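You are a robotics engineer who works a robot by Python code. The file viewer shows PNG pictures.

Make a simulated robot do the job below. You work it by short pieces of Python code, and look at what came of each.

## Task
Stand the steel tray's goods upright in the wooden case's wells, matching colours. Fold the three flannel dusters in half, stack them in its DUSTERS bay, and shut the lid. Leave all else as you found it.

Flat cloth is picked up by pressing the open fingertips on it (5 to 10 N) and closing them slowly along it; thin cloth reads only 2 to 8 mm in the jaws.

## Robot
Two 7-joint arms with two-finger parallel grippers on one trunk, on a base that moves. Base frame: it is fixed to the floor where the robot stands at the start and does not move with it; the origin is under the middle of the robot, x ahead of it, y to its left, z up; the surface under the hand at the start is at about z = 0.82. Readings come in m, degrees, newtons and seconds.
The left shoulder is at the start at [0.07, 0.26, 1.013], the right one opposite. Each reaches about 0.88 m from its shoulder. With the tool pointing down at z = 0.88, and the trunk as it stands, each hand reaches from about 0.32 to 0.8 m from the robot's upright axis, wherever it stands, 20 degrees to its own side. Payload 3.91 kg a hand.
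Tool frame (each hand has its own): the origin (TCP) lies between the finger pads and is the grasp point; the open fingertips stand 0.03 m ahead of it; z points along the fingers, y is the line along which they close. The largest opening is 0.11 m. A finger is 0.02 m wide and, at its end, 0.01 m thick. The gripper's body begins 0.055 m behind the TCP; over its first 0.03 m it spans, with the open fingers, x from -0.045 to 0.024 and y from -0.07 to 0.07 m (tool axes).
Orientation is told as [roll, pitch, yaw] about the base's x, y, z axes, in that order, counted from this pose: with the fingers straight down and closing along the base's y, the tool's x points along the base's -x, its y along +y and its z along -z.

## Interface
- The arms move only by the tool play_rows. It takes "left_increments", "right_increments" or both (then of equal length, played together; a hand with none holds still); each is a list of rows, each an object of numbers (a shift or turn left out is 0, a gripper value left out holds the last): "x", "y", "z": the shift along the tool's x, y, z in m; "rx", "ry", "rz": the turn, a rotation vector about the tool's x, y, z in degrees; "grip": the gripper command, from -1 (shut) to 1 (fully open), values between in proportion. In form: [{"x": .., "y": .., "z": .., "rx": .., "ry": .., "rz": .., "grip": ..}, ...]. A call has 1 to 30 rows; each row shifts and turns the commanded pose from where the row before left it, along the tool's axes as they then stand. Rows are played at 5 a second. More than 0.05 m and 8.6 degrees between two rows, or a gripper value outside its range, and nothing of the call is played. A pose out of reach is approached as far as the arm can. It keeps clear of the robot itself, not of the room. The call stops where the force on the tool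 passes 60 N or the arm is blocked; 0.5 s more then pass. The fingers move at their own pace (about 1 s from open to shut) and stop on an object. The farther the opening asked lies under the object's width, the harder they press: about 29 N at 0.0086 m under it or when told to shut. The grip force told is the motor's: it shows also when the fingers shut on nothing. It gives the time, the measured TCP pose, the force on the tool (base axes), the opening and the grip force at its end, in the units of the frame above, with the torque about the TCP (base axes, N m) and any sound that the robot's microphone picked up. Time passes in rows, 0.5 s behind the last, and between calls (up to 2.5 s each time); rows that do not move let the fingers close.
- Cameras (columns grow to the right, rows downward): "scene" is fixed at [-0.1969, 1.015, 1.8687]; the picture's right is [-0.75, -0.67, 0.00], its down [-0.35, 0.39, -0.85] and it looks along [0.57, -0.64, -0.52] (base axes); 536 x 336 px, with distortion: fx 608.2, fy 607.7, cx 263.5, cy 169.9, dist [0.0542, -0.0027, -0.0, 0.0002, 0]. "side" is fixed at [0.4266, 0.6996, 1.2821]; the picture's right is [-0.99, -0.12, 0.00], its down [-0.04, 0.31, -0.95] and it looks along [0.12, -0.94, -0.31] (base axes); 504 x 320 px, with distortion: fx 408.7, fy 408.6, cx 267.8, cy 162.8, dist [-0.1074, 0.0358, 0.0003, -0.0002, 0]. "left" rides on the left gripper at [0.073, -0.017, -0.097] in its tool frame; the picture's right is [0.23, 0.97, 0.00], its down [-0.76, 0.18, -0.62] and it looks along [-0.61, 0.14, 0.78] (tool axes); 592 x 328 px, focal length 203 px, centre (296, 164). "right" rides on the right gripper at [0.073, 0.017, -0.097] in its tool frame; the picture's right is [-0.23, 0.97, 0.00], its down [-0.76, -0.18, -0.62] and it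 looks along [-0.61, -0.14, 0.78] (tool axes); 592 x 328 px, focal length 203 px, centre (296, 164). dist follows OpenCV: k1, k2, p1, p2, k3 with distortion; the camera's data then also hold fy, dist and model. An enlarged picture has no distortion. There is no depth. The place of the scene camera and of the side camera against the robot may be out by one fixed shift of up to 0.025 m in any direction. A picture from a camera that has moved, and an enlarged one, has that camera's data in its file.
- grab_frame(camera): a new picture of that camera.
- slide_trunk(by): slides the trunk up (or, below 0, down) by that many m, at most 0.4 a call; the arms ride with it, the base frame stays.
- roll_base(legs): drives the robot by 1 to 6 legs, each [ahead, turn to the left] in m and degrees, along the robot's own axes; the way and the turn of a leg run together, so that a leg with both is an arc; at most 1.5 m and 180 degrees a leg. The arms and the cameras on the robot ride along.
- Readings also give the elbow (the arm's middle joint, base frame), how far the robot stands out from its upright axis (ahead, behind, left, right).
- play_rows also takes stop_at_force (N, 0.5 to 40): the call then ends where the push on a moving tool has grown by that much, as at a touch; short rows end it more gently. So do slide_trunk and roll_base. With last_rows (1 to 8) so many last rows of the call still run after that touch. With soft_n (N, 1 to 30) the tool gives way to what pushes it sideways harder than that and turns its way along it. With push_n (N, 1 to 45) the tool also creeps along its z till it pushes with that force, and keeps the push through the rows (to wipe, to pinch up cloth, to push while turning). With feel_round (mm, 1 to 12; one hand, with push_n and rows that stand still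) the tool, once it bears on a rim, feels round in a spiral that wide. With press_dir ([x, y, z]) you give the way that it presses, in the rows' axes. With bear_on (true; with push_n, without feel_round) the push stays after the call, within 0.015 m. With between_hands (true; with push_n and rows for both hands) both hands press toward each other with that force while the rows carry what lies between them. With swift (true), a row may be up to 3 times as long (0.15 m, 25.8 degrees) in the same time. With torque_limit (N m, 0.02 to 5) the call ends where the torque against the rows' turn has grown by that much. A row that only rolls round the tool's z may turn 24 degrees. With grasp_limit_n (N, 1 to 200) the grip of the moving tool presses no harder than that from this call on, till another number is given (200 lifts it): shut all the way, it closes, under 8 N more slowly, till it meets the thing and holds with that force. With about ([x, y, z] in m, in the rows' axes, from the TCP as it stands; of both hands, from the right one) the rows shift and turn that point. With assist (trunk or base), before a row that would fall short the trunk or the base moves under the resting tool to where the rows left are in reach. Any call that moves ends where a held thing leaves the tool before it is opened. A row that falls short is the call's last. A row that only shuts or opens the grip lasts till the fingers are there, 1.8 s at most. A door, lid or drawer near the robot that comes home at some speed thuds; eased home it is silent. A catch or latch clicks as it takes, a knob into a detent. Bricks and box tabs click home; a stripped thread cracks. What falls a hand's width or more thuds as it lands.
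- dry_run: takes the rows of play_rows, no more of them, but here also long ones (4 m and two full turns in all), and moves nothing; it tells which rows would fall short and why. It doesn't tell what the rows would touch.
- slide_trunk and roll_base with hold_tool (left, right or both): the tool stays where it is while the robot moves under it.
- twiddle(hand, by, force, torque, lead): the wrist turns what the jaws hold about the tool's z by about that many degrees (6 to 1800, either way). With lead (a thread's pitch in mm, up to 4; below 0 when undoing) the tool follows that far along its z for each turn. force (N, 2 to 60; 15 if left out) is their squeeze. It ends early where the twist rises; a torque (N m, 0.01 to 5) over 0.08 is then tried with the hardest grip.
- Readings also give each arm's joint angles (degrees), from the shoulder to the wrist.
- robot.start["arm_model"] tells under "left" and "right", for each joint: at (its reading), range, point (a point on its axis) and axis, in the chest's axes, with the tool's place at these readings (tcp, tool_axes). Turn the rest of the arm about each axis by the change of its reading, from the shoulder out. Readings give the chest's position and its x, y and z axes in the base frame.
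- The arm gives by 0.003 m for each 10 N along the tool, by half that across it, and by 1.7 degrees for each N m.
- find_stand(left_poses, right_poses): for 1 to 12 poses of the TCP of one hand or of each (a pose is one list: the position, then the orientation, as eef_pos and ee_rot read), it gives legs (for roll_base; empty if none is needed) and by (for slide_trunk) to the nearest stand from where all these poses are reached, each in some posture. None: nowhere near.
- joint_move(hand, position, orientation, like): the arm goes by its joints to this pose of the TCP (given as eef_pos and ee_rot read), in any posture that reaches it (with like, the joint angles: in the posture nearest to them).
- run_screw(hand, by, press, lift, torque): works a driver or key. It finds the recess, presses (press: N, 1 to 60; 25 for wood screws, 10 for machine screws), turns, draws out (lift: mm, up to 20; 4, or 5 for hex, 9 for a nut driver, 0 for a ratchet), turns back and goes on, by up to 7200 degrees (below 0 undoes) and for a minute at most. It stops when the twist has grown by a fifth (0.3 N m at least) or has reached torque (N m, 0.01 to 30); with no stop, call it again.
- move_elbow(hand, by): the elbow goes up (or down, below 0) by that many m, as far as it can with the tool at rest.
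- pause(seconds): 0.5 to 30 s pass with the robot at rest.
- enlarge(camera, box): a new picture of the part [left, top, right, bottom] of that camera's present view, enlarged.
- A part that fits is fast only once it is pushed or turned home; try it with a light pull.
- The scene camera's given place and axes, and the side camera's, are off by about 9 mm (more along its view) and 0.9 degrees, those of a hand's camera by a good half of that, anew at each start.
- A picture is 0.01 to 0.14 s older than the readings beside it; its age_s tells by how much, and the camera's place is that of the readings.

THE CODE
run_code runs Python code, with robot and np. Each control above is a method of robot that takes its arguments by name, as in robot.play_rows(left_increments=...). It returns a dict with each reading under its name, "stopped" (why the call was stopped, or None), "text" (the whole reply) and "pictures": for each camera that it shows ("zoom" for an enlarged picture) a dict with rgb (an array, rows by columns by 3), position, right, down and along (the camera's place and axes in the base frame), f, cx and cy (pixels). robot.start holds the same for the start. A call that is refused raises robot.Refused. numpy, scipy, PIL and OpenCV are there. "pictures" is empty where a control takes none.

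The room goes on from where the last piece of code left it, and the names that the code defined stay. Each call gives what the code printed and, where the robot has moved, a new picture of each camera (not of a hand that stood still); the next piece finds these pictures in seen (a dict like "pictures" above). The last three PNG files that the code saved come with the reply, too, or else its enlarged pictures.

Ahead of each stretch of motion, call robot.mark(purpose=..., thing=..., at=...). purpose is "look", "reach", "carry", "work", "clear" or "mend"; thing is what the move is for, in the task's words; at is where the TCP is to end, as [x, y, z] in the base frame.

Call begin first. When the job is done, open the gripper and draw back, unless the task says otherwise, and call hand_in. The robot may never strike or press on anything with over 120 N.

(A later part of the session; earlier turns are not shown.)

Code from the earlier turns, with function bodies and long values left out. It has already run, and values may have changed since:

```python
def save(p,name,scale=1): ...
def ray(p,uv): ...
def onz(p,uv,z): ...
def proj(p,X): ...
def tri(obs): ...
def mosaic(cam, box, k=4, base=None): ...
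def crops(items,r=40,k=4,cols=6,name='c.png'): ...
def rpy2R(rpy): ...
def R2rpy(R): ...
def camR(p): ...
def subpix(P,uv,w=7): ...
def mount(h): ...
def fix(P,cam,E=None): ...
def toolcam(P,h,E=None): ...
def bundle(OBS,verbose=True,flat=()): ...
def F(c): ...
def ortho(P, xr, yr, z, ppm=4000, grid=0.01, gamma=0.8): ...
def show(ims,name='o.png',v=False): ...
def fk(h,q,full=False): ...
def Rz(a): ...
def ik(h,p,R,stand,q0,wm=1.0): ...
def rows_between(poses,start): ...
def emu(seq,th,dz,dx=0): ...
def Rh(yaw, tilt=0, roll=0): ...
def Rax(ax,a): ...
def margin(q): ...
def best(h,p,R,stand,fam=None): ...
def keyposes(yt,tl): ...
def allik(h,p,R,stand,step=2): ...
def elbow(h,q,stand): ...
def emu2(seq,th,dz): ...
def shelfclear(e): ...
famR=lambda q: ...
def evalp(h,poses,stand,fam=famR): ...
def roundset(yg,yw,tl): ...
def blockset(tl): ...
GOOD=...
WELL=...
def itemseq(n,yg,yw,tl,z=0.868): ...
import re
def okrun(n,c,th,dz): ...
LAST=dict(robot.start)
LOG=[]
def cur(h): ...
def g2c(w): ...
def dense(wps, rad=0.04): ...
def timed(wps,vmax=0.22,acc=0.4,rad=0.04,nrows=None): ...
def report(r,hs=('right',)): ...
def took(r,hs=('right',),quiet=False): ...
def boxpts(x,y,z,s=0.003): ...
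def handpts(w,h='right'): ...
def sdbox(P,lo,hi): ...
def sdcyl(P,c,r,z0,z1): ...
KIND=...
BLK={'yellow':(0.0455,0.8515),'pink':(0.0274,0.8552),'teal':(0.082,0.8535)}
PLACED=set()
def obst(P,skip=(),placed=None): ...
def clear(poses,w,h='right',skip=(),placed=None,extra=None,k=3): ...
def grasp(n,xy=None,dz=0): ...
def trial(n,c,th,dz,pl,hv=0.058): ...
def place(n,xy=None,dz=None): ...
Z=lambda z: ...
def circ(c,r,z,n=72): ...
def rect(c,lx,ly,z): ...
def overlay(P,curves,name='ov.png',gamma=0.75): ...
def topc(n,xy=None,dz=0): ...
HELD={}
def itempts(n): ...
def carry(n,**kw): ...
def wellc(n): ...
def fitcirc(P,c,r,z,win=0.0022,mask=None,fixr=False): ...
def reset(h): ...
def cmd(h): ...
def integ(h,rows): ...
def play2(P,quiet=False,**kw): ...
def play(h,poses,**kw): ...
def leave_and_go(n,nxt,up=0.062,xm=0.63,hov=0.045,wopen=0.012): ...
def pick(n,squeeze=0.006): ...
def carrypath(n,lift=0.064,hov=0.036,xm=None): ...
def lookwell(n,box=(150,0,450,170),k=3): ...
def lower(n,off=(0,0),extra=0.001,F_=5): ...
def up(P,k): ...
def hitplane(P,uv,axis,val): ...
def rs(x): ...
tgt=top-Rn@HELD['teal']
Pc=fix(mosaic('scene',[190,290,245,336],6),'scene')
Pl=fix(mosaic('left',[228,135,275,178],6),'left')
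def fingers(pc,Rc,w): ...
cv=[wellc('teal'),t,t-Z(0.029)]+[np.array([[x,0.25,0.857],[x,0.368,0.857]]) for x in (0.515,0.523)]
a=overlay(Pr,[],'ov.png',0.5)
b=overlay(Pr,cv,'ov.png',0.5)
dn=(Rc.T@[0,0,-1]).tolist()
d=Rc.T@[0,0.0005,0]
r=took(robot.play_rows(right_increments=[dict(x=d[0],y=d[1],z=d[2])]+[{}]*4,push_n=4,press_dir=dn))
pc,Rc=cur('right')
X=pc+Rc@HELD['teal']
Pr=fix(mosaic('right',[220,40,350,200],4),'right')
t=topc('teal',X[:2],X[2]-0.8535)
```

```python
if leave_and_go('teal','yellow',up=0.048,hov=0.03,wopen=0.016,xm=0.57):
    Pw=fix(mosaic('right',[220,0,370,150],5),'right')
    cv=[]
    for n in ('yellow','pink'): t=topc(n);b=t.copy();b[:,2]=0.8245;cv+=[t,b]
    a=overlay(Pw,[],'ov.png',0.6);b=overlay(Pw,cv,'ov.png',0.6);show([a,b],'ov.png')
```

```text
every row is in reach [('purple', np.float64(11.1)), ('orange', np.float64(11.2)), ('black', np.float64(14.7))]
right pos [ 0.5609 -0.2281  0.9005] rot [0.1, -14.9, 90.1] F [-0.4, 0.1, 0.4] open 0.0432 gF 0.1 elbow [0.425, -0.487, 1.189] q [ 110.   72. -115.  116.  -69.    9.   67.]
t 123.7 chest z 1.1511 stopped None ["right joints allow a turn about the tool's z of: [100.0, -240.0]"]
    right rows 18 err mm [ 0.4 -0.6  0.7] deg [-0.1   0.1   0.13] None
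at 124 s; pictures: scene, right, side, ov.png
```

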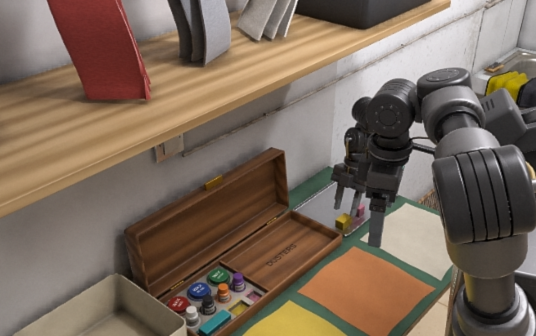

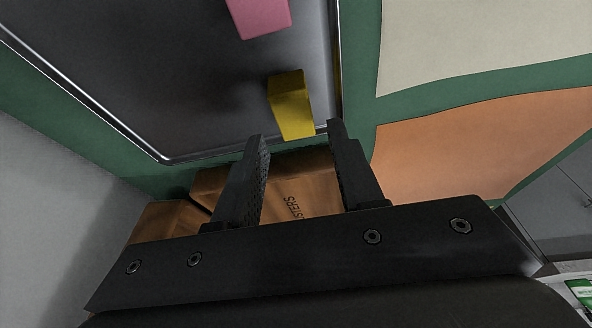

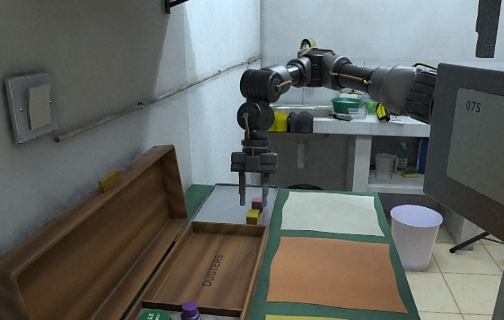

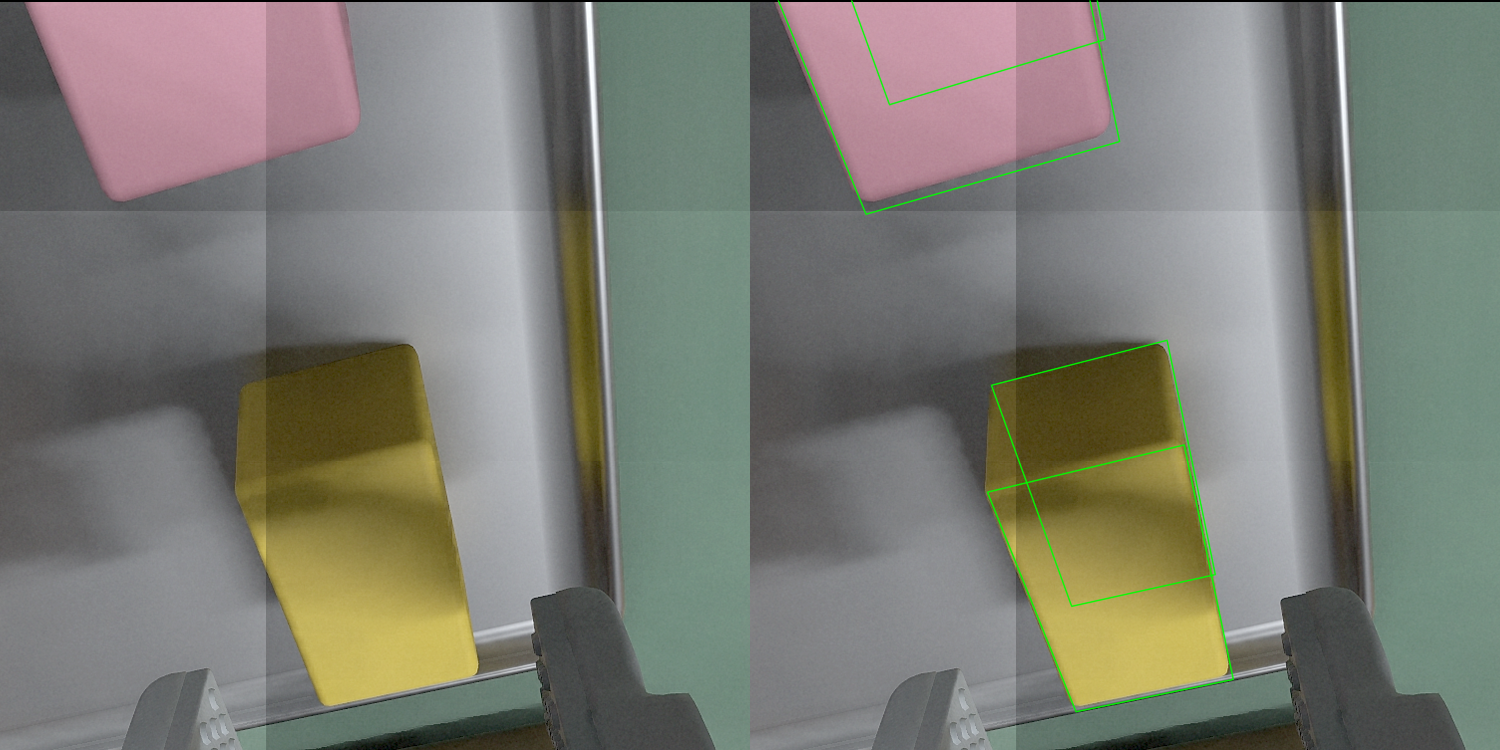

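```python
GOOD['yellow']=(0.5606,-0.2215);GOOD['pink']=(0.5606,-0.296);BLK['yellow']=(0.045,0.8515)
def wellc(n):
    if KIND[n]=='block': return rect(WELL[n],0.030,{'teal':0.0837,'yellow':0.048,'pink':0.030}[n],0.8388)
    return circ(WELL[n],0.0302 if KIND[n]=='tin' else 0.0203,0.8393)
if pick('yellow') and carry('yellow',lift=0.048,hov=0.034,xm=0.565): Pw=lookwell('yellow',box=(220,20,370,170),k=5)
```

```text
right pos [ 0.5605 -0.2277  0.8701] rot [0.0, -14.9, 90.1] F [0.3, 0.7, 1.2] open 0.0265 gF 16.0 elbow [0.428, -0.484, 1.181] q [ 108.   71. -119.  116.  -64.    7.   66.]
t 125.4 chest z 1.1492 stopped None ["right joints allow a turn about the tool's z of: [100.0, -240.0]"]
    right rows 5 err mm [-0.1  0.3  0.3] deg [-0.1 -0.   0.1] None
every row is in reach [('endR', np.float64(13.7)), ('front', np.float64(14.2)), ('orange', np.float64(15.3))]
right pos [0.5484 0.2286 0.9054] rot [0.1, -14.9, 90.1] F [-0.2, 0.4, -0.1] open 0.0265 gF 15.4 elbow [0.509, -0.07, 1.21] q [ 100.    4. -108.   77.  -61.   12.   98.]
t 129.0 chest z 1.151 stopped None ["right joints allow a turn about the tool's z of: [80.0, -290.0]"]
    right rows 16 err mm [-0.2  0.1 -0.4] deg [-0.1   0.1   0.13] None
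held top [0.5484 0.2348 0.8868] well (0.5486, 0.235)
at 129 s; pictures: scene, right, side, ov.png
```

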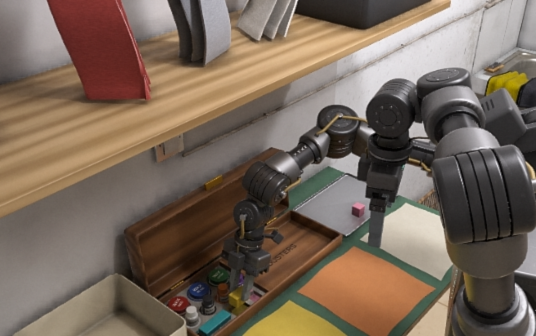

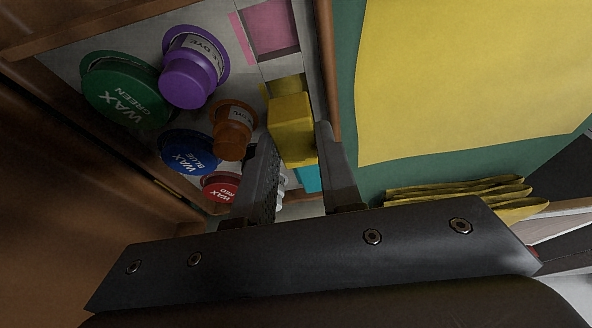

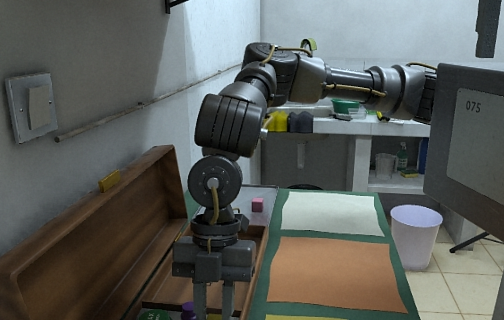

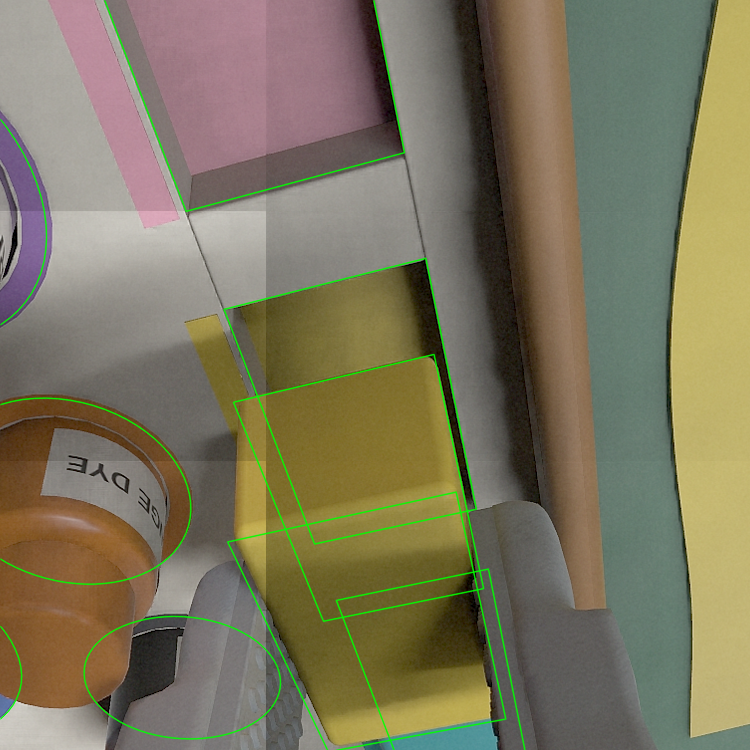

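```python
if lower('yellow',off=(0.0003,0.0005),extra=0.0015,F_=6)<0.004:
    if leave_and_go('yellow','pink',up=0.045,hov=0.025,wopen=0.016,xm=0.57) and pick('pink') and carry('pink',lift=0.048,hov=0.036,xm=0.565): Pw=lookwell('pink',box=(220,20,370,180),k=5)
```

```text
right pos [0.5485 0.2297 0.8721] rot [0.1, -14.9, 90.1] F [-0.3, -0.1, 3.6] open 0.0265 gF 15.2 elbow [0.51, -0.065, 1.19] q [  97.    3. -110.   75.  -58.   10.   98.]
t 131.1 chest z 1.1515 stopped None ["right joints allow a turn about the tool's z of: [90.0, -290.0]"]
    right rows 8 err mm [-0.4  0.4  1.5] deg [-0.1   0.1   0.13] None
top now [0.5485 0.2359 0.8535] dz 0.002000028802776499
every row is in reach [('purple', np.float64(11.1)), ('pink', np.float64(13.0)), ('orange', np.float64(25.3))]
right pos [ 0.5602 -0.3019  0.8969] rot [0.2, -14.9, 90.1] F [-0.2, 0.1, 0.4] open 0.0434 gF 0.1 elbow [0.381, -0.524, 1.173] q [ 114.   81. -117.  112.  -74.   11.   53.]
t 136.1 chest z 1.1504 stopped None ["right joints allow a turn about the tool's z of: [110.0, -220.0]"]
    right rows 18 err mm [-0.4  0.6 -0.1] deg [-0.1   0.19  0.15] None
right pos [ 0.5606 -0.3019  0.8726] rot [0.1, -14.9, 90.0] F [-0.3, 0.5, 0.8] open 0.027 gF 17.0 elbow [0.384, -0.523, 1.167] q [ 110.   81. -118.  111.  -70.   10.   52.]
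t 137.9 chest z 1.1504 stopped None ["right joints allow a turn about the tool's z of: [120.0, -220.0]"]
    right rows 5 err mm [0.  0.6 0.6] deg [-0.1   0.1   0.03] None
every row is in reach [('div', np.float64(13.5)), ('endR', np.float64(14.3)), ('front', np.float64(14.5))]
right pos [0.5486 0.1752 0.9097] rot [0.2, -14.9, 90.0] F [-0.3, 0.3, 0.2] open 0.027 gF 17.1 elbow [0.525, -0.124, 1.219] q [ 102.   12. -108.   88.  -60.   10.  101.]
t 141.6 chest z 1.1509 stopped None ["right joints allow a turn about the tool's z of: [80.0, -290.0]"]
    right rows 16 err mm [ 0.   0.4 -0.3] deg [-0.1   0.19  0.05] None
held top [0.5485 0.1811 0.8923] well (0.5486, 0.1813)
at 142 s; pictures: scene, right, side, ov.png
```

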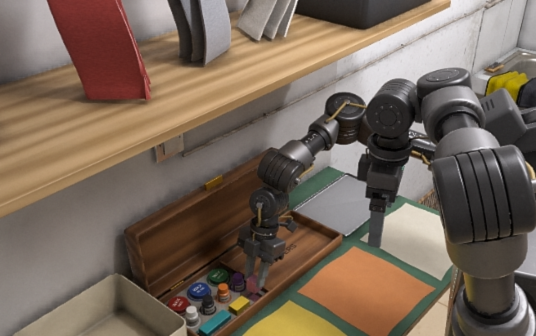

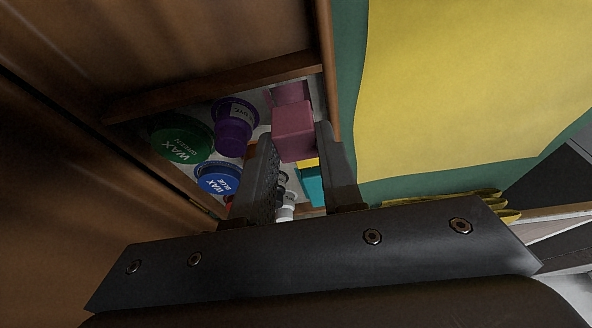

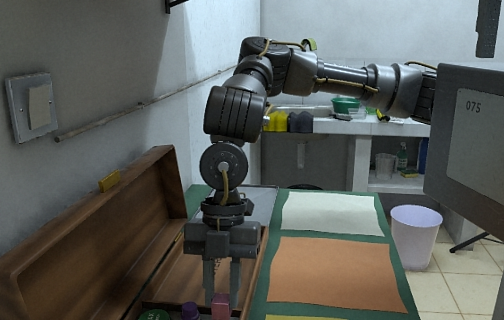

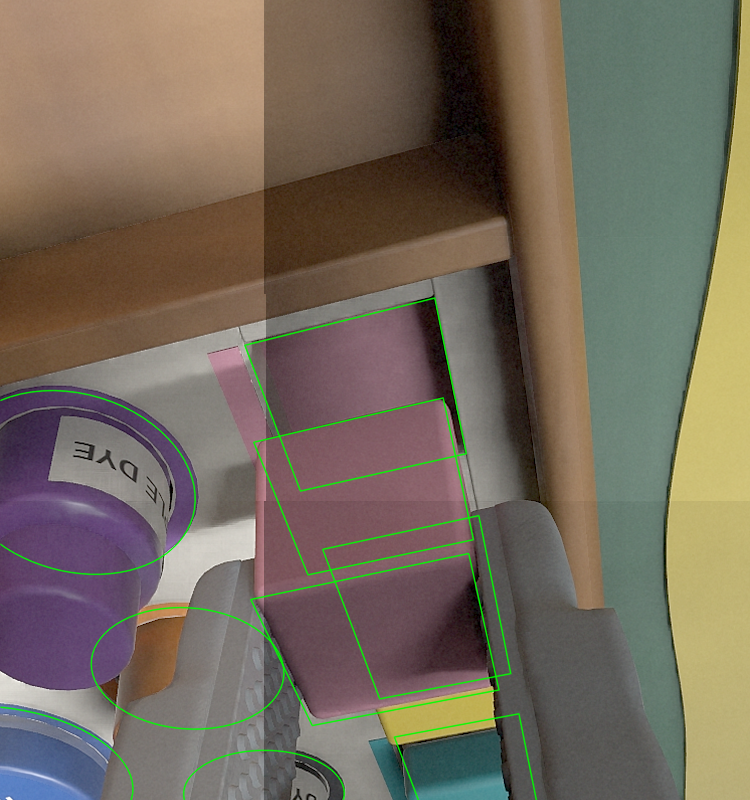

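```python
if lower('pink',off=(0.0003,0.0005),extra=0.0015,F_=6)<0.004:
    p,R=cmd('right');robot.mark(purpose='clear',thing='pink block',at=(p+Z(0.03)).tolist())
    play('right',[(p,R,g2c(0.033))]);PLACED.add('pink')
Pc=fix(mosaic('scene',[150,240,300,336],6),'scene');save(Pc,'o1.png')
```

```text
right pos [0.5488 0.1763 0.8747] rot [0.1, -14.9, 90.0] F [-0.5, 0.1, 1.2] open 0.027 gF 17.5 elbow [0.528, -0.119, 1.194] q [  98.   12. -109.   87.  -58.    7.   99.]
t 144.0 chest z 1.1509 stopped stopped in row 8 (right hand): the force on the tool changed by as much as was asked; the commanded pose now lies on the row's line, as far along as the tool got ["right joints allow a turn about the tool's z of: [80.0, -290.0]", "stopped in row 8 (right hand): the force on the tool changed by as much as was asked; the commanded pose now lies on the row's line, as far along as the tool got"]
    right rows 8 err mm [-0.1  0.4  1.6] deg [-0.1   0.1   0.03] stopped in row 8 (right hand): the force on the tool changed by as much as was asked; the commanded pose now lies on the row's line, as far along as the tool got
top now [0.5488 0.1822 0.8573] dz 0.0021000539648482475
right pos [0.5492 0.1764 0.8744] rot [0.0, -14.9, 89.9] F [-0.2, 0.2, 0.3] open 0.033 gF 0.0 elbow [0.528, -0.119, 1.194] q [  98.   12. -109.   87.  -58.    7.   99.]
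t 144.9 chest z 1.1509 stopped None ["right joints allow a turn about the tool's z of: [80.0, -290.0]"]
    right rows 1 err mm [ 0.4  0.1 -0.3] deg [-0.   -0.1  -0.13] None
at 145 s; pictures: scene, right, side, o1.png
```

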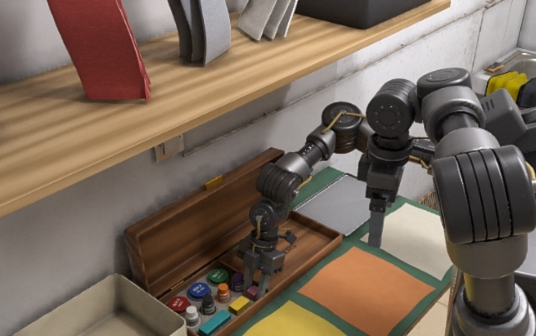

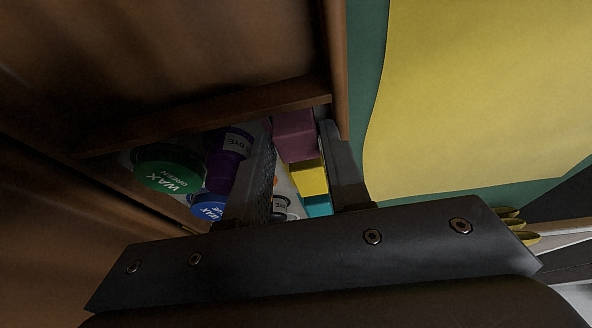

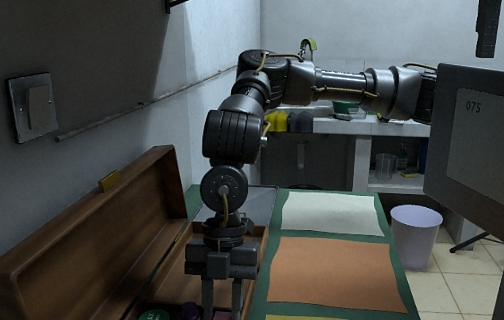

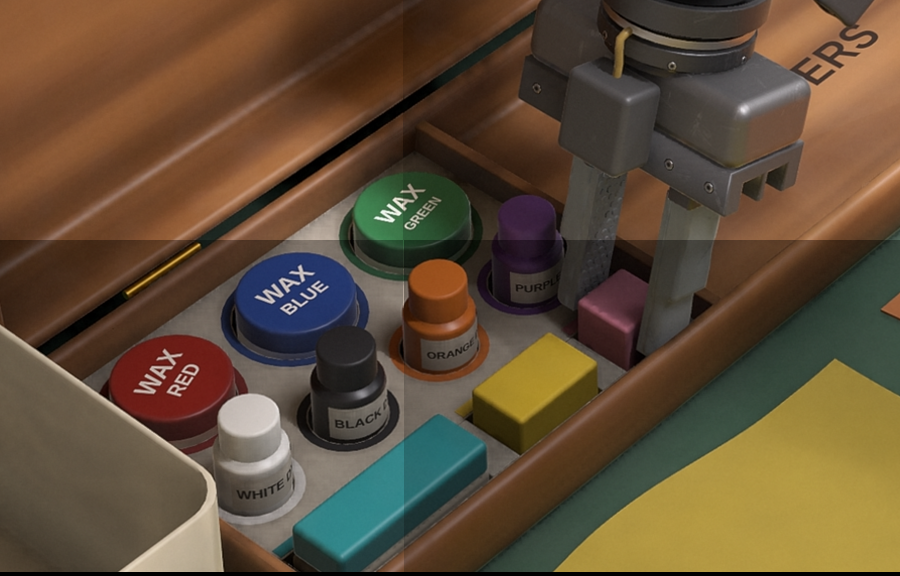

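```python
DUST={'yellow':0.2455,'orange':-0.0385,'white':-0.3225};XM=0.366;HALF=0.104;YB=0.005
def Rd(h,tilt=0,lean=0,yaw=0):
    s=1 if h=='right' else -1
    return Rz(yaw)@Rax('y',-tilt)@Rh(90*s,lean)
def tip(h,x,yc,z,tilt=0,half=HALF,lean=0):
    R=Rd(h,tilt,lean);s=-1 if h=='right' else 1
    return np.array([x,yc+s*half,z])-0.03*R[:,2],R
def dustseq(h,n):
    yc=DUST[n]
    return [tip(h,XM,yc,0.87),tip(h,XM,yc,0.822),tip(h,XM+0.02,yc,0.98,10),tip(h,0.52,(yc+YB)/2,0.99,25),tip(h,0.68,YB,0.97,35),tip(h,0.64,YB,0.89,35),tip(h,0.58,YB,0.835,35),tip(h,0.54,YB,0.9,30)]
def emub(seqs,th,zc,dx=0):
    th0=LAST['robot x, y, heading'][2];z0=LAST['chest position'][2];kw={}
    for h in seqs:
        ps=[(Rz(th0-th)@(np.array(p)-[dx,0,zc-z0]),Rz(th0-th)@R) for p,R in seqs[h]]
        kw[h+'_increments']=rows_between(ps,cmd(h))
    t=robot.dry_run(**kw)['text']
    return re.sub(r'; with assist[^)]*|\(1 is at the shoulder\)| hand would fall short','',t)
def lead(h,n):
    p,R=cur(h)
    return []
for n,ths in (('yellow',(22,10,0)),('orange',(10,0,-10)),('white',(0,-12,-22))):
    for th in ths:
        for zc in (1.151,1.22):
            st_=(0,0,th,zc)
            ms={h:[int(best(h,p,R,st_,famR)[1]) for p,R in dustseq(h,n)] for h in ('left','right')}
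            print(n,th,zc,ms,emub({h:dustseq(h,n) for h in ('left','right')},th,zc)[:330])
```

```text
yellow 22 1.151 {'left': [18, 19, 23, 28, 6, 12, 15, 14], 'right': [20, 19, 19, 15, 16, 16, -1, 2]} left: row 1, 2, 3, 4, 5, 6, 7, 8 (row 1: joint 1, 7 at its end ; short by 0.419 m and 107.0 degrees; the last pose is in reach with the trunk moved by 0.05 m)
yellow 22 1.22 {'left': [23, 23, 21, 28, 7, 12, 17, 15], 'right': [19, 18, 16, 5, 15, 16, 15, 6]} left: row 1, 2, 3, 4, 5, 6, 7, 8 (row 1: joint 1, 7 at its end ; short by 0.467 m and 104.0 degrees; another posture of the arm reaches the last pose)
yellow 10 1.151 {'left': [15, 17, -1, 25, 22, 24, 23, 22], 'right': [10, 9, 10, 24, 21, 21, 17, 12]} left: row 1, 2, 3, 4, 5, 6, 7, 8 (row 1: joint 1, 7 at its end ; short by 0.413 m and 95.0 degrees; another posture of the arm reaches the last pose)
yellow 10 1.22 {'left': [15, 16, -1, 25, 23, 24, 25, 22], 'right': [9, 9, 8, 22, 23, 23, 19, 13]} left: row 1, 2, 3, 4, 5, 6, 7, 8 (row 1: joint 1, 7 at its end ; short by 0.459 m and 93.0 degrees; another posture of the arm reaches the last pose)
yellow 0 1.151 {'left': [5, 3, 1, 16, 26, 24, 20, 22], 'right': [0, 0, 1, 17, 25, 25, 22, 22]} left: row 1, 2, 3, 4, 5, 6, 7, 8 (row 1: joint 1, 7 at its end ; short by 0.416 m and 84.0 degrees; another posture of the arm reaches the last pose)
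right: row 3 (row 3: the arm would meet the other arm; short by 0.067 m and 4.0 degrees; another posture of the arm reaches the last pose)
yellow 0 1.22 {'left': [6, 15, 1, 15, 26, 26, 23, 17], 'right': [0, 0, -1, 14, 27, 26, 24, 21]} left: row 1, 2, 3, 4, 5, 6, 7, 8 (row 1: joint 1, 7 at its end ; short by 0.463 m and 82.0 degrees; another posture of the arm reaches the last pose)
right: row 3 (row 3: the arm would meet the other arm; short by 0.02 m and 1.0 degrees; another posture of the arm reaches the last pose)
orange 10 1.151 {'left': [19, 18, 21, 22, 22, 24, 23, 22], 'right': [-1, 2, -1, -1, 21, 21, 17, 12]} left: row 1, 2, 3, 4, 5, 6, 7, 8 (row 1: joint 1, 7 at its end ; short by 0.34 m and 79.0 degrees; another posture of the arm reaches the last pose)
right: row 1, 3, 4 (row 1: joint 4 at its end ; short by 0.009 m and 1.0 degrees; another posture of the arm reaches the last pose)
orange 10 1.22 {'left': [16, 17, 17, 21, 23, 24, 25, 22], 'right': [3, 2, -1, -1, 23, 23, 19, 13]} left: row 1, 2, 3, 4, 5, 6, 7, 8 (row 1: joint 7 at its end ; short by 0.381 m and 77.0 degrees; another posture of the arm reaches the last pose)
right: row 3, 4 (row 3: joint 3, 4 at its end ; short by 0.08 m and 5.0 degrees; another posture of the arm reaches the last pose)
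orange 0 1.151 {'left': [15, 18, -1, 24, 26, 24, 20, 22], 'right': [8, 10, 4, 21, 25, 25, 22, 22]} left: row 1, 2, 3, 4, 5, 6, 7, 8 (row 1: joint 1, 7 at its end ; short by 0.32 m and 70.0 degrees; another posture of the arm reaches the last pose)
orange 0 1.22 {'left': [19, 24, -1, 24, 26, 26, 23, 17], 'right': [-1, 13, 4, 21, 27, 26, 24, 21]} left: row 1, 2, 3, 4, 5, 6, 7, 8 (row 1: joint 5, 7 at its end ; short by 0.348 m and 66.0 degrees; another posture of the arm reaches the last pose)
orange -10 1.151 {'left': [6, 8, 3, 14, 22, 20, 17, 3], 'right': [18, 20, 13, 25, 21, 22, 22, 21]} left: row 1, 2, 3, 4, 5, 6, 7, 8 (row 1: joint 7 at its end ; short by 0.301 m and 60.0 degrees; another posture of the arm reaches the last pose)
orange -10 1.22 {'left': [10, 15, 2, 14, 22, 22, 18, 17], 'right': [22, 20, 4, 24, 21, 23, 24, 21]} left: row 1, 2, 3, 4, 5, 6, 7, 8 (row 1: joint 5, 7 at its end ; short by 0.301 m and 51.0 degrees; another posture of the arm reaches the last pose)
white 0 1.151 {'left': [-1, -1, -1, 13, 26, 24, 20, 22], 'right': [-1, 10, -1, 14, 25, 25, 22, 22]} left: row 1, 2, 3, 4, 5, 6, 7, 8 (row 1: joint 1, 7 at its end ; short by 0.286 m and 47.0 degrees; another posture of the arm reaches the last pose)
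white 0 1.22 {'left': [-1, -1, -1, 11, 26, 26, 23, 17], 'right': [11, 15, 3, 15, 27, 26, 24, 21]} left: row 1, 2, 3, 4, 5, 6, 7, 8 (row 1: the arm would meet the robot's body; short by 0.32 m and 48.0 degrees; another posture of the arm reaches the last pose)
white -12 1.151 {'left': [2, 1, 1, 21, 18, 18, 15, -1], 'right': [14, 17, 11, 24, 18, 21, 21, 20]} left: row 1, 2, 3, 4, 5, 6, 7, 8 (row 1: joint 1, 7 at its end ; short by 0.277 m and 43.0 degrees; another posture of the arm reaches the last pose)
right: row 8 (row 8: the arm would meet the other arm; short by 0.03 m and 2.0 degrees; another posture of the arm reaches the last pose)
white -12 1.22 {'left': [1, 1, 0, 20, 23, 21, 18, 15], 'right': [20, 18, 18, 25, 19, 22, 23, 20]} left: row 1, 2, 3, 4, 5, 6, 7, 8 (row 1: the arm would meet the robot's body; short by 0.297 m and 42.0 degrees; another posture of the arm reaches the last pose)
white -22 1.151 {'left': [12, 11, 11, 20, 16, 10, -1, 1], 'right': [19, 19, 19, 29, 5, 10, 14, 13]} left: row 1, 2, 3, 4, 5, 6, 7, 8 (row 1: joint 1, 7 at its end ; short by 0.269 m and 39.0 degrees; another posture of the arm reaches the last pose)
right: row 8 (row 8: the arm would meet the other arm; short by 0.072 m and 4.0 degrees; another posture of the arm reaches the last pose)
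white -22 1.22 {'left': [11, 11, 9, 16, 18, 18, 16, 6], 'right': [21, 23, 18, 27, 6, 11, 16, 13]} left: row 1, 2, 3, 4, 5, 6, 7, 8 (row 1: joint 1, 3, 7 at its end ; short by 0.291 m and 38.0 degrees; another posture of the arm reaches the last pose)
right: row 8 (row 8: the arm would meet the other arm; short by 0.017 m and 1.0 degrees; another posture of the arm reaches the last pose)
at 145 s; pictures: scene, side
```

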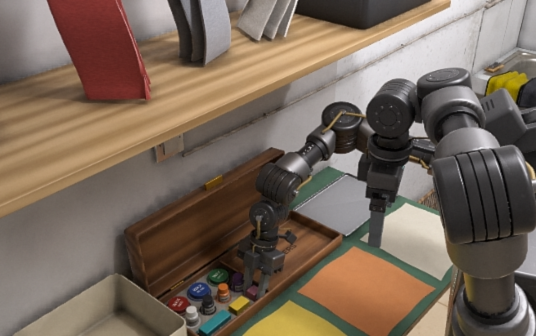

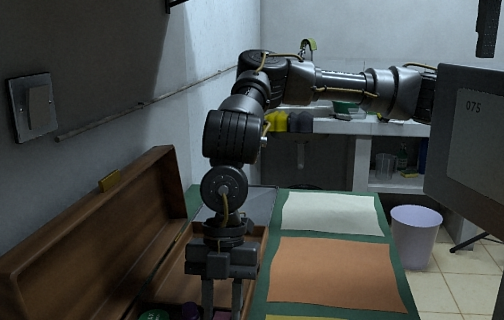

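```python
def emub(seqs,stand,full=False):
    x0,y0,th0=LAST['robot x, y, heading'];z0=LAST['chest position'][2];kw={};x,y,th,zc=stand
    for h in seqs:
        ps=[(Rz(th0-th)@(np.array(q[0])-[x,y,zc])+[x0,y0,z0],Rz(th0-th)@q[1]) if len(q)==2 else q[:2] for q in seqs[h]]
        kw[h+'_increments']=rows_between(ps,cmd(h))
    t=robot.dry_run(**kw)['text']
    return t if full else re.sub(r'; with assist[^)]*|\(1 is at the shoulder\)| hand would fall short|; another posture of the arm reaches the last pose','',t).replace('\n',' | ')
pl_,Rl_=cmd('left');print(pl_,cmd('right')[0])
for wp,yw in [((0.3,0.3,1.25),22),((0.33,0.27,1.22),-10),((0.36,0.3,1.15),-20),((0.4,0.33,1.1),-40),((0.42,0.3,1.05),-68),((0.45,0.38,0.95),-68)]:
    print(wp,yw,emub({'left':[(np.array(wp),Rh(yw),0),(np.array([0.45,0.38,0.92]),Rh(-80),0)]},(0,0,22,1.151))[:200])
for n,sts in (('yellow',[(-0.08,-0.025,th) for th in (8,14,22)]),('orange',[(-0.08,-0.025,th) for th in (8,0,-5)]),('white',[(-0.08,-0.025,th) for th in (0,-8,-15)])):
    for s_ in sts:
        for zc in (1.151,):
            st_=(*s_,zc)
            print(n,st_,{h:[int(best(h,p,R,st_,famR)[1]) for p,R in dustseq(h,n)] for h in ('left','right')})
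```

```text
[0.1956 0.2486 1.2936] [0.549  0.1764 0.8746]
(0.3, 0.3, 1.25) 22 left: row 1, 2 (row 1: joint 1, 7 at its end ; short by 0.114 m and 0.0 degrees)
(0.33, 0.27, 1.22) -10 left: row 1, 2 (row 1: joint 1, 7 at its end ; short by 0.151 m and 31.0 degrees)
(0.36, 0.3, 1.15) -20 left: row 1, 2 (row 1: joint 1, 7 at its end ; short by 0.213 m and 41.0 degrees)
(0.4, 0.33, 1.1) -40 left: row 1, 2 (row 1: joint 1, 7 at its end ; short by 0.287 m and 62.0 degrees)
(0.42, 0.3, 1.05) -68 left: row 1, 2 (row 1: joint 1, 7 at its end ; short by 0.324 m and 88.0 degrees)
(0.45, 0.38, 0.95) -68 left: row 1, 2 (row 1: joint 1, 7 at its end ; short by 0.435 m and 88.0 degrees)
yellow (-0.08, -0.025, 8, 1.151) {'left': [19, 19, 17, 25, 21, 26, 28, 26], 'right': [6, 6, 6, 21, 25, 25, 23, 21]}
yellow (-0.08, -0.025, 14, 1.151) {'left': [20, 21, 20, 26, 10, 18, 23, 22], 'right': [13, 13, 12, 22, 23, 23, 21, 16]}
yellow (-0.08, -0.025, 22, 1.151) {'left': [20, 23, 23, 26, -1, 4, 13, 14], 'right': [21, 21, 20, 18, 19, 21, 17, 16]}
orange (-0.08, -0.025, 8, 1.151) {'left': [23, 23, 25, 25, 21, 26, 28, 26], 'right': [18, 20, 13, 21, 25, 25, 23, 21]}
orange (-0.08, -0.025, 0, 1.151) {'left': [25, 25, 24, 25, 27, 29, 28, 24], 'right': [23, 22, 22, 23, 24, 27, 26, 24]}
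orange (-0.08, -0.025, -5, 1.151) {'left': [23, 22, 19, 21, 26, 27, 25, 22], 'right': [24, 24, 25, 26, 18, 22, 24, 23]}
white (-0.08, -0.025, 0, 1.151) {'left': [-1, -1, -1, 16, 27, 29, 28, 24], 'right': [12, 18, 13, 21, 24, 27, 26, 24]}
white (-0.08, -0.025, -8, 1.151) {'left': [2, 2, 2, 23, 25, 26, 25, 20], 'right': [17, 20, 18, 25, 12, 19, 22, 21]}
white (-0.08, -0.025, -15, 1.151) {'left': [11, 10, 10, 20, 23, 24, 22, 17], 'right': [19, 20, 20, 28, 1, 8, 15, 14]}
at 145 s; pictures: scene, side
```

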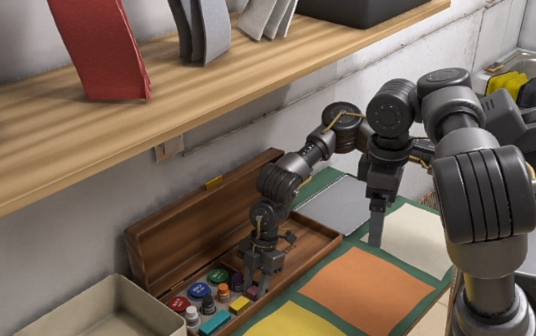

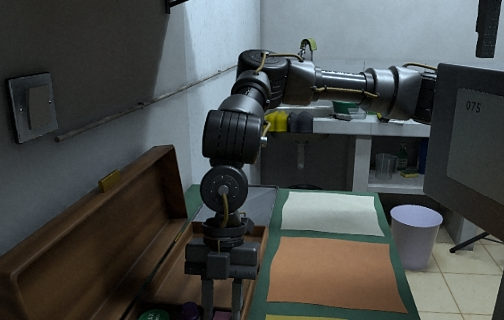

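```python
def Rd(h,tilt=0,lean=0,yaw=0):
    s=1 if h=='right' else -1
    return Rz(yaw)@Rax('y',-tilt)@Rh(90,lean*s)
for wp,yw in [((0.3,0.3,1.2),60),((0.36,0.3,1.1),90),((0.45,0.38,0.95),112)]:
    print(wp,yw,emub({'left':[(np.array(wp),Rh(yw),0),(np.array([0.45,0.38,0.92]),Rh(100),0)]},(0,0,22,1.151))[:200])
famL=lambda q:(q[:,2]<-30)&(q[:,6]<0)
for n,sts in (('yellow',[(-0.07,-0.02,th) for th in (10,14,18)]),('orange',[(-0.07,-0.02,th) for th in (14,0,-12)]),('white',[(-0.07,-0.02,th) for th in (-8,-12,-16)])):
    for s_ in sts:
        for zc in (1.151,):
            st_=(*s_,zc)
            print(n,st_,{h:[int(best(h,p,R,st_,famR if h=='right' else famL)[1]) for p,R in dustseq(h,n)] for h in ('left','right')})
            sq={'left':[(np.array([0.36,0.3,1.1]),Rh(90),0)]+dustseq('left',n),'right':[(cmd('right')[0]+Z(0.06),cmd('right')[1],0)]+dustseq('right',n)}
            print('    ',emub(sq,st_)[:300])
```

```text
(0.3, 0.3, 1.2) 60 every row is in reach
(0.36, 0.3, 1.1) 90 every row is in reach
(0.45, 0.38, 0.95) 112 every row is in reach
yellow (-0.07, -0.02, 10, 1.151) {'left': [20, 21, 19, 26, 18, 23, 26, 25], 'right': [10, 9, 9, 23, 24, 25, 21, 20]}
     every row is in reach
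yellow (-0.07, -0.02, 14, 1.151) {'left': [20, 22, 19, 27, 11, 19, 23, 22], 'right': [14, 13, 13, 21, 23, 23, 20, 18]}
     every row is in reach
yellow (-0.07, -0.02, 18, 1.151) {'left': [21, 22, 22, 28, 0, 12, 19, 18], 'right': [17, 17, 17, 21, 21, 22, 20, 18]}
     every row is in reach
orange (-0.07, -0.02, 14, 1.151) {'left': [17, 17, 19, 19, 11, 19, 23, 22], 'right': [9, -1, 5, 20, 23, 23, 20, 18]}
     every row is in reach
orange (-0.07, -0.02, 0, 1.151) {'left': [24, 23, 22, 25, 26, 28, 26, 23], 'right': [24, 25, 19, 24, 26, 27, 26, 24]}
     every row is in reach
orange (-0.07, -0.02, -12, 1.151) {'left': [14, 17, 10, 19, 23, 23, 23, 18], 'right': [24, 23, 25, 20, 7, 15, 19, 18]}
     every row is in reach
white (-0.07, -0.02, -8, 1.151) {'left': [1, 1, 1, 22, 24, 26, 24, 22], 'right': [17, 19, 17, 24, 15, 20, 22, 21]}
     every row is in reach
white (-0.07, -0.02, -12, 1.151) {'left': [6, 6, 6, 22, 23, 23, 23, 18], 'right': [19, 20, 16, 25, 7, 15, 19, 18]}
     every row is in reach
white (-0.07, -0.02, -16, 1.151) {'left': [11, 10, 10, 21, 21, 21, 21, 10], 'right': [19, 21, 21, 27, 1, 8, 15, 14]}
     right: row 6 (row 6: joint 2 at its end ; short by 0.007 m and 0.0 degrees)
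at 145 s; pictures: scene, side
```

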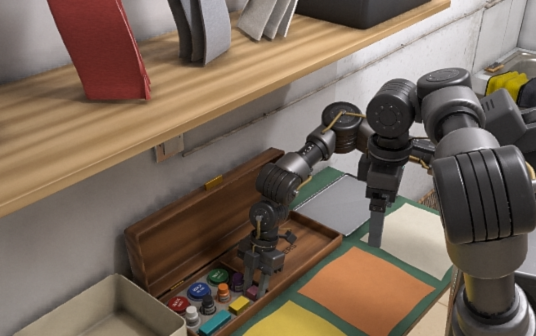

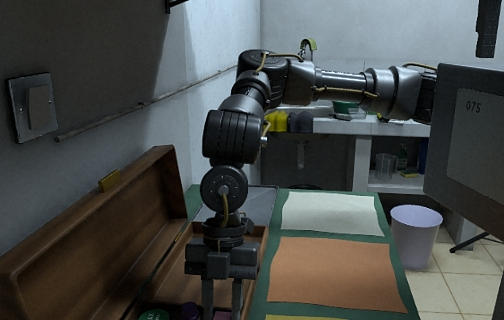

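```python
def timed2(W,**kw):
    n=max(len(timed(W[h],**kw)) for h in W)
    return {h:timed(W[h],nrows=n,**kw) for h in W}
def dry2(P): return robot.dry_run(**{h+'_increments':rows_between(P[h],cmd(h)) for h in P})['text']
def standnow(): return np.r_[LAST['robot x, y, heading']]
def before(pose,new):
    # where a tool must be now, to ride to this pose when the base goes to the new stand
    x,y,th=standnow();M=Rz(th-new[2]);return M@(pose[0]-[new[0],new[1],0])+[x,y,0],M@pose[1]
OPEN=0.05
s0=standnow();d=-0.073;dth=-10;mid=np.radians(s0[2]+dth/2);new=(s0[0]+d*np.cos(mid),s0[1]+d*np.sin(mid),s0[2]+dth);print(new)
W={}
p,R=cmd('right');q=before(tip('right',XM,DUST['yellow'],0.9),new)
W['right']=[(p,R,None),(p+Z(0.07),R,None,0.04),(q[0],q[1],OPEN)]
p,R=cmd('left');q=before(tip('left',XM,DUST['yellow'],0.92),new)
W['left']=[(p,R,None),(q[0],q[1],OPEN)]
P=timed2(W);P['right']=[(a,b,g if i>5 else None) for i,(a,b,g) in enumerate(P['right'])]
t=dry2(P);print(t,len(P['left']),clear(P['right'][:6],0.033,skip=('pink',)),clear(P['right'][6:],OPEN),clear(P['left'],0.11,'left'),[w[0] for w in W['right']],W['left'][-1][0])
if 'every' in t:
    robot.mark(purpose='reach',thing='yellow flannel duster',at=tip('right',XM,DUST['yellow'],0.822)[0].tolist())
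    play2(P)
    took(robot.roll_base(legs=[[d,dth]]),('left','right'));print(standnow());reset('left');reset('right')
```

```text
(np.float64(-0.07071024718530158), np.float64(-0.021243134444759785), np.float64(12.0))
every row is in reach 13 [('front', np.float64(2.5)), ('purple', np.float64(8.0)), ('insert', np.float64(9.8))] [('front', np.float64(49.7)), ('pink', np.float64(51.7)), ('yellow', np.float64(58.2))] [('bin', np.float64(90.3)), ('table', np.float64(100.0)), ('shelf', np.float64(120.2))] [array([0.549 , 0.1764, 0.8746]), array([0.549 , 0.1764, 0.9446]), array([0.4009, 0.2362, 0.93  ])] [0.3648 0.441  0.95  ]
right pos [0.4006 0.2362 0.9299] rot [-0.1, 0.1, 99.8] F [0.1, 0.3, 0.4] open 0.0502 gF 0.0 elbow [0.447, 0.01, 1.263] q [ 109.  -11. -108.   89.  -69.   19.  113.]
left pos [0.3646 0.4399 0.9487] rot [0.1, 0.0, 100.0] F [0.3, -0.2, 0.1] open 0.0499 gF 0.1 elbow [0.169, 0.554, 1.295] q [ 119.   34. -124.  110.  -66.   17. -119.]
t 148.0 chest z 1.1499 stopped None ["left joints allow a turn about the tool's z of: [50.0, -290.0]", "right joints allow a turn about the tool's z of: [60.0, -180.0]"]
    right rows 13 err mm [-0.3 -0.  -0.1] deg [-0.08 -0.12 -0.2 ] None
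    left rows 13 err mm [-0.2 -1.1 -1.3] deg [-0.02  0.1   0.  ] None
left pos [0.3668 0.3503 0.9481] rot [0.1, 0.1, 90.0] F [0.3, -0.4, 0.1] open 0.0499 gF 0.0 elbow [0.193, 0.495, 1.295] q [ 119.   34. -124.  110.  -66.   17. -120.]
right pos [0.367  0.1429 0.9291] rot [0.0, 0.1, 89.9] F [0.0, 0.2, 0.0] open 0.0502 gF 0.1 elbow [0.374, -0.089, 1.262] q [ 109.  -11. -108.   89.  -69.   19.  113.]
t 149.8 chest z 1.1499 stopped None []
[-0.0656 -0.0178 12.1   ]
at 150 s; pictures: scene, right, left, side
```

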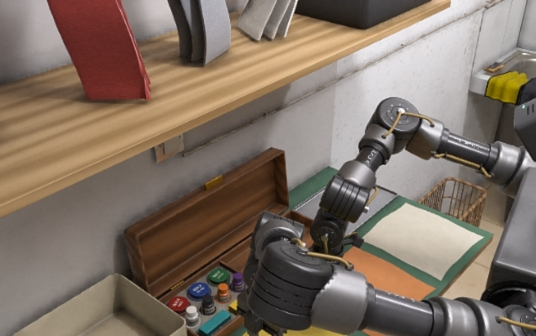

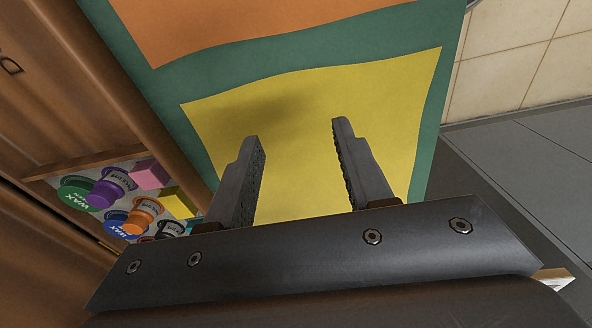

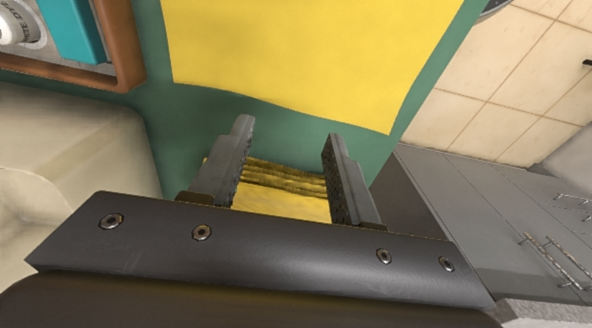

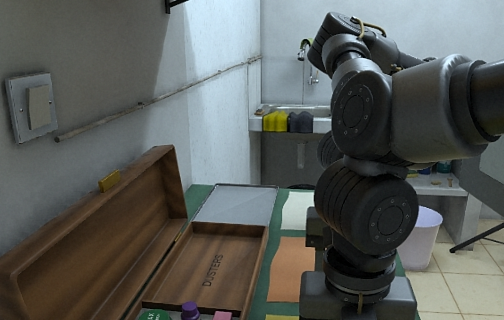

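```python
Pr=fix(mosaic('right',[150,0,470,140],3),'right');Pl=fix(mosaic('left',[140,0,480,160],3),'left')
def corner(P,uv,z=0.822): return onz(P,subpix(P,uv),z)
print('R',corner(Pr,((180-150)*3,104*3)),corner(Pr,((442-150)*3,46*3)))
print('L',corner(Pl,((174-140)*3,82*3)),corner(Pl,((390-140)*3,135*3)))
show([ortho(Pl,(0.22,0.53),(0.26,0.42),0.822,2500),ortho(Pr,(0.22,0.53),(0.06,0.22),0.822,2500)],'o1.png')
```

```text
R [0.4844 0.1213 0.822 ] [0.2339 0.1282 0.822 ]
L [0.4898 0.3707 0.822 ] [0.239  0.3776 0.822 ]
at 150 s; pictures: o1.png
```

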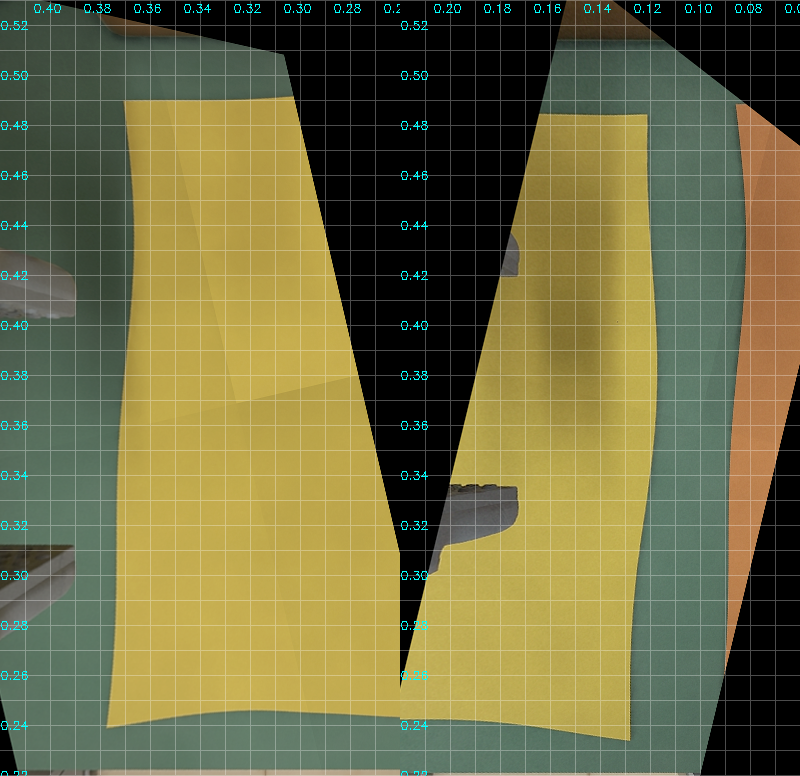

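```python
XP={'right':0.3635,'left':0.3655}
def descend_pinch(n,push=7):
    W={h:[(*cmd(h),None),(*tip(h,XP[h],DUST[n],0.8245),None)] for h in ('left','right')}
    robot.mark(purpose='reach',thing=n+' flannel duster',at=W['right'][-1][0].tolist())
    play2(timed2(W,vmax=0.15,acc=0.3))
    robot.mark(purpose='work',thing=n+' flannel duster',at=tip('right',XP['right'],DUST[n],0.821)[0].tolist())
    rows=[{}]*5
    r=took(robot.play_rows(left_increments=rows,right_increments=rows,push_n=push,bear_on=True),('left','right'))
    return r
r=descend_pinch('yellow')
```

```text
left pos [0.3652 0.3489 0.855 ] rot [0.2, 0.0, 90.0] F [0.2, -0.2, 0.3] open 0.0499 gF 0.1 elbow [0.219, 0.497, 1.232] q [ 108.   33. -126.  108.  -61.    6. -120.]
right pos [0.3634 0.1415 0.8551] rot [0.0, 0.1, 89.9] F [-0.2, 0.2, 0.2] open 0.0502 gF 0.0 elbow [0.383, -0.079, 1.208] q [ 101.  -12. -112.   88.  -66.   12.  112.]
t 151.3 chest z 1.15 stopped None ["left joints allow a turn about the tool's z of: [50.0, -290.0]", "right joints allow a turn about the tool's z of: [60.0, -160.0]"]
    left rows 6 err mm [-0.3 -0.6  0.5] deg [0.  0.2 0. ] None
    right rows 6 err mm [-0.1 -0.   0.6] deg [-0.1  0.  -0.1] None
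left pos [0.3652 0.3489 0.8516] rot [-0.1, -0.2, 90.0] F [1.2, 1.8, 7.8] open 0.0499 gF 0.0 elbow [0.22, 0.497, 1.229] q [ 107.   33. -126.  108.  -61.    6. -120.]
right pos [0.3631 0.1414 0.8515] rot [-0.1, 0.0, 89.8] F [2.5, 1.4, 8.2] open 0.0502 gF 0.0 elbow [0.383, -0.079, 1.205] q [ 100.  -12. -112.   87.  -66.   11.  112.]
t 152.5 chest z 1.1501 stopped None ["left joints allow a turn about the tool's z of: [50.0, -290.0]", "right joints allow a turn about the tool's z of: [60.0, -160.0]"]
at 153 s; pictures: scene, right, left, side
```

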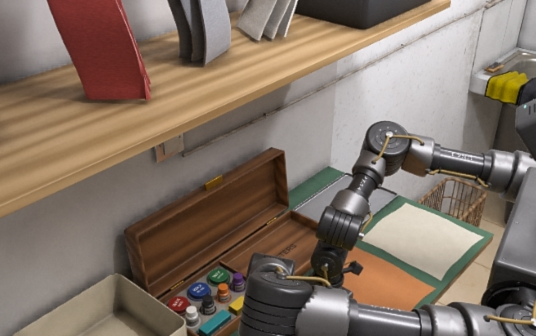

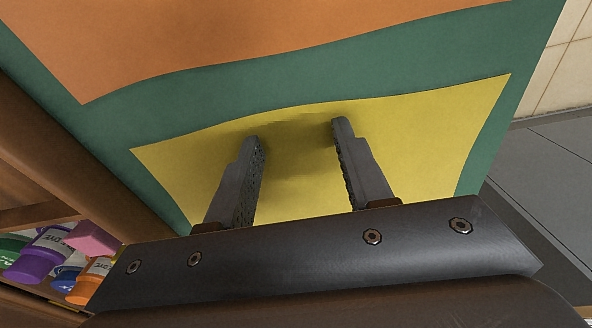

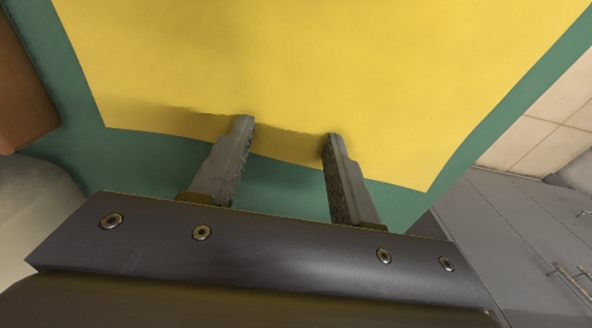

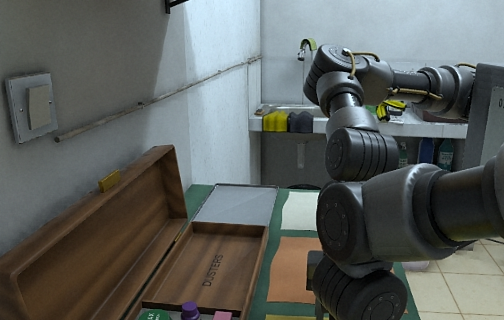

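```python
rows=[{'grip':g2c(w)} for w in (0.043,0.036,0.029,0.022,0.015,0.008,0.0)]+[{}]*2
r=took(robot.play_rows(left_increments=rows,right_increments=rows,push_n=7),('left','right'));reset('left');reset('right')
a=mosaic('right',[130,40,500,250],2);b=mosaic('left',[100,40,470,250],2);show([a['rgb'],b['rgb']],'o1.png')
```

```text
left pos [0.3651 0.3484 0.8516] rot [-0.2, -0.3, 90.2] F [0.7, 0.5, 6.3] open 0.0026 gF 22.7 elbow [0.22, 0.497, 1.229] q [ 107.   33. -126.  108.  -61.    5. -120.]
right pos [0.3611 0.1408 0.8515] rot [-0.1, -0.2, 89.9] F [-1.7, -0.2, 7.8] open 0.0026 gF 22.4 elbow [0.384, -0.08, 1.204] q [ 100.  -12. -112.   88.  -66.   11.  112.]
t 156.1 chest z 1.15 stopped None ["left joints allow a turn about the tool's z of: [50.0, -290.0]", "right joints allow a turn about the tool's z of: [60.0, -160.0]"]
at 156 s; pictures: scene, right, left, side, o1.png
```

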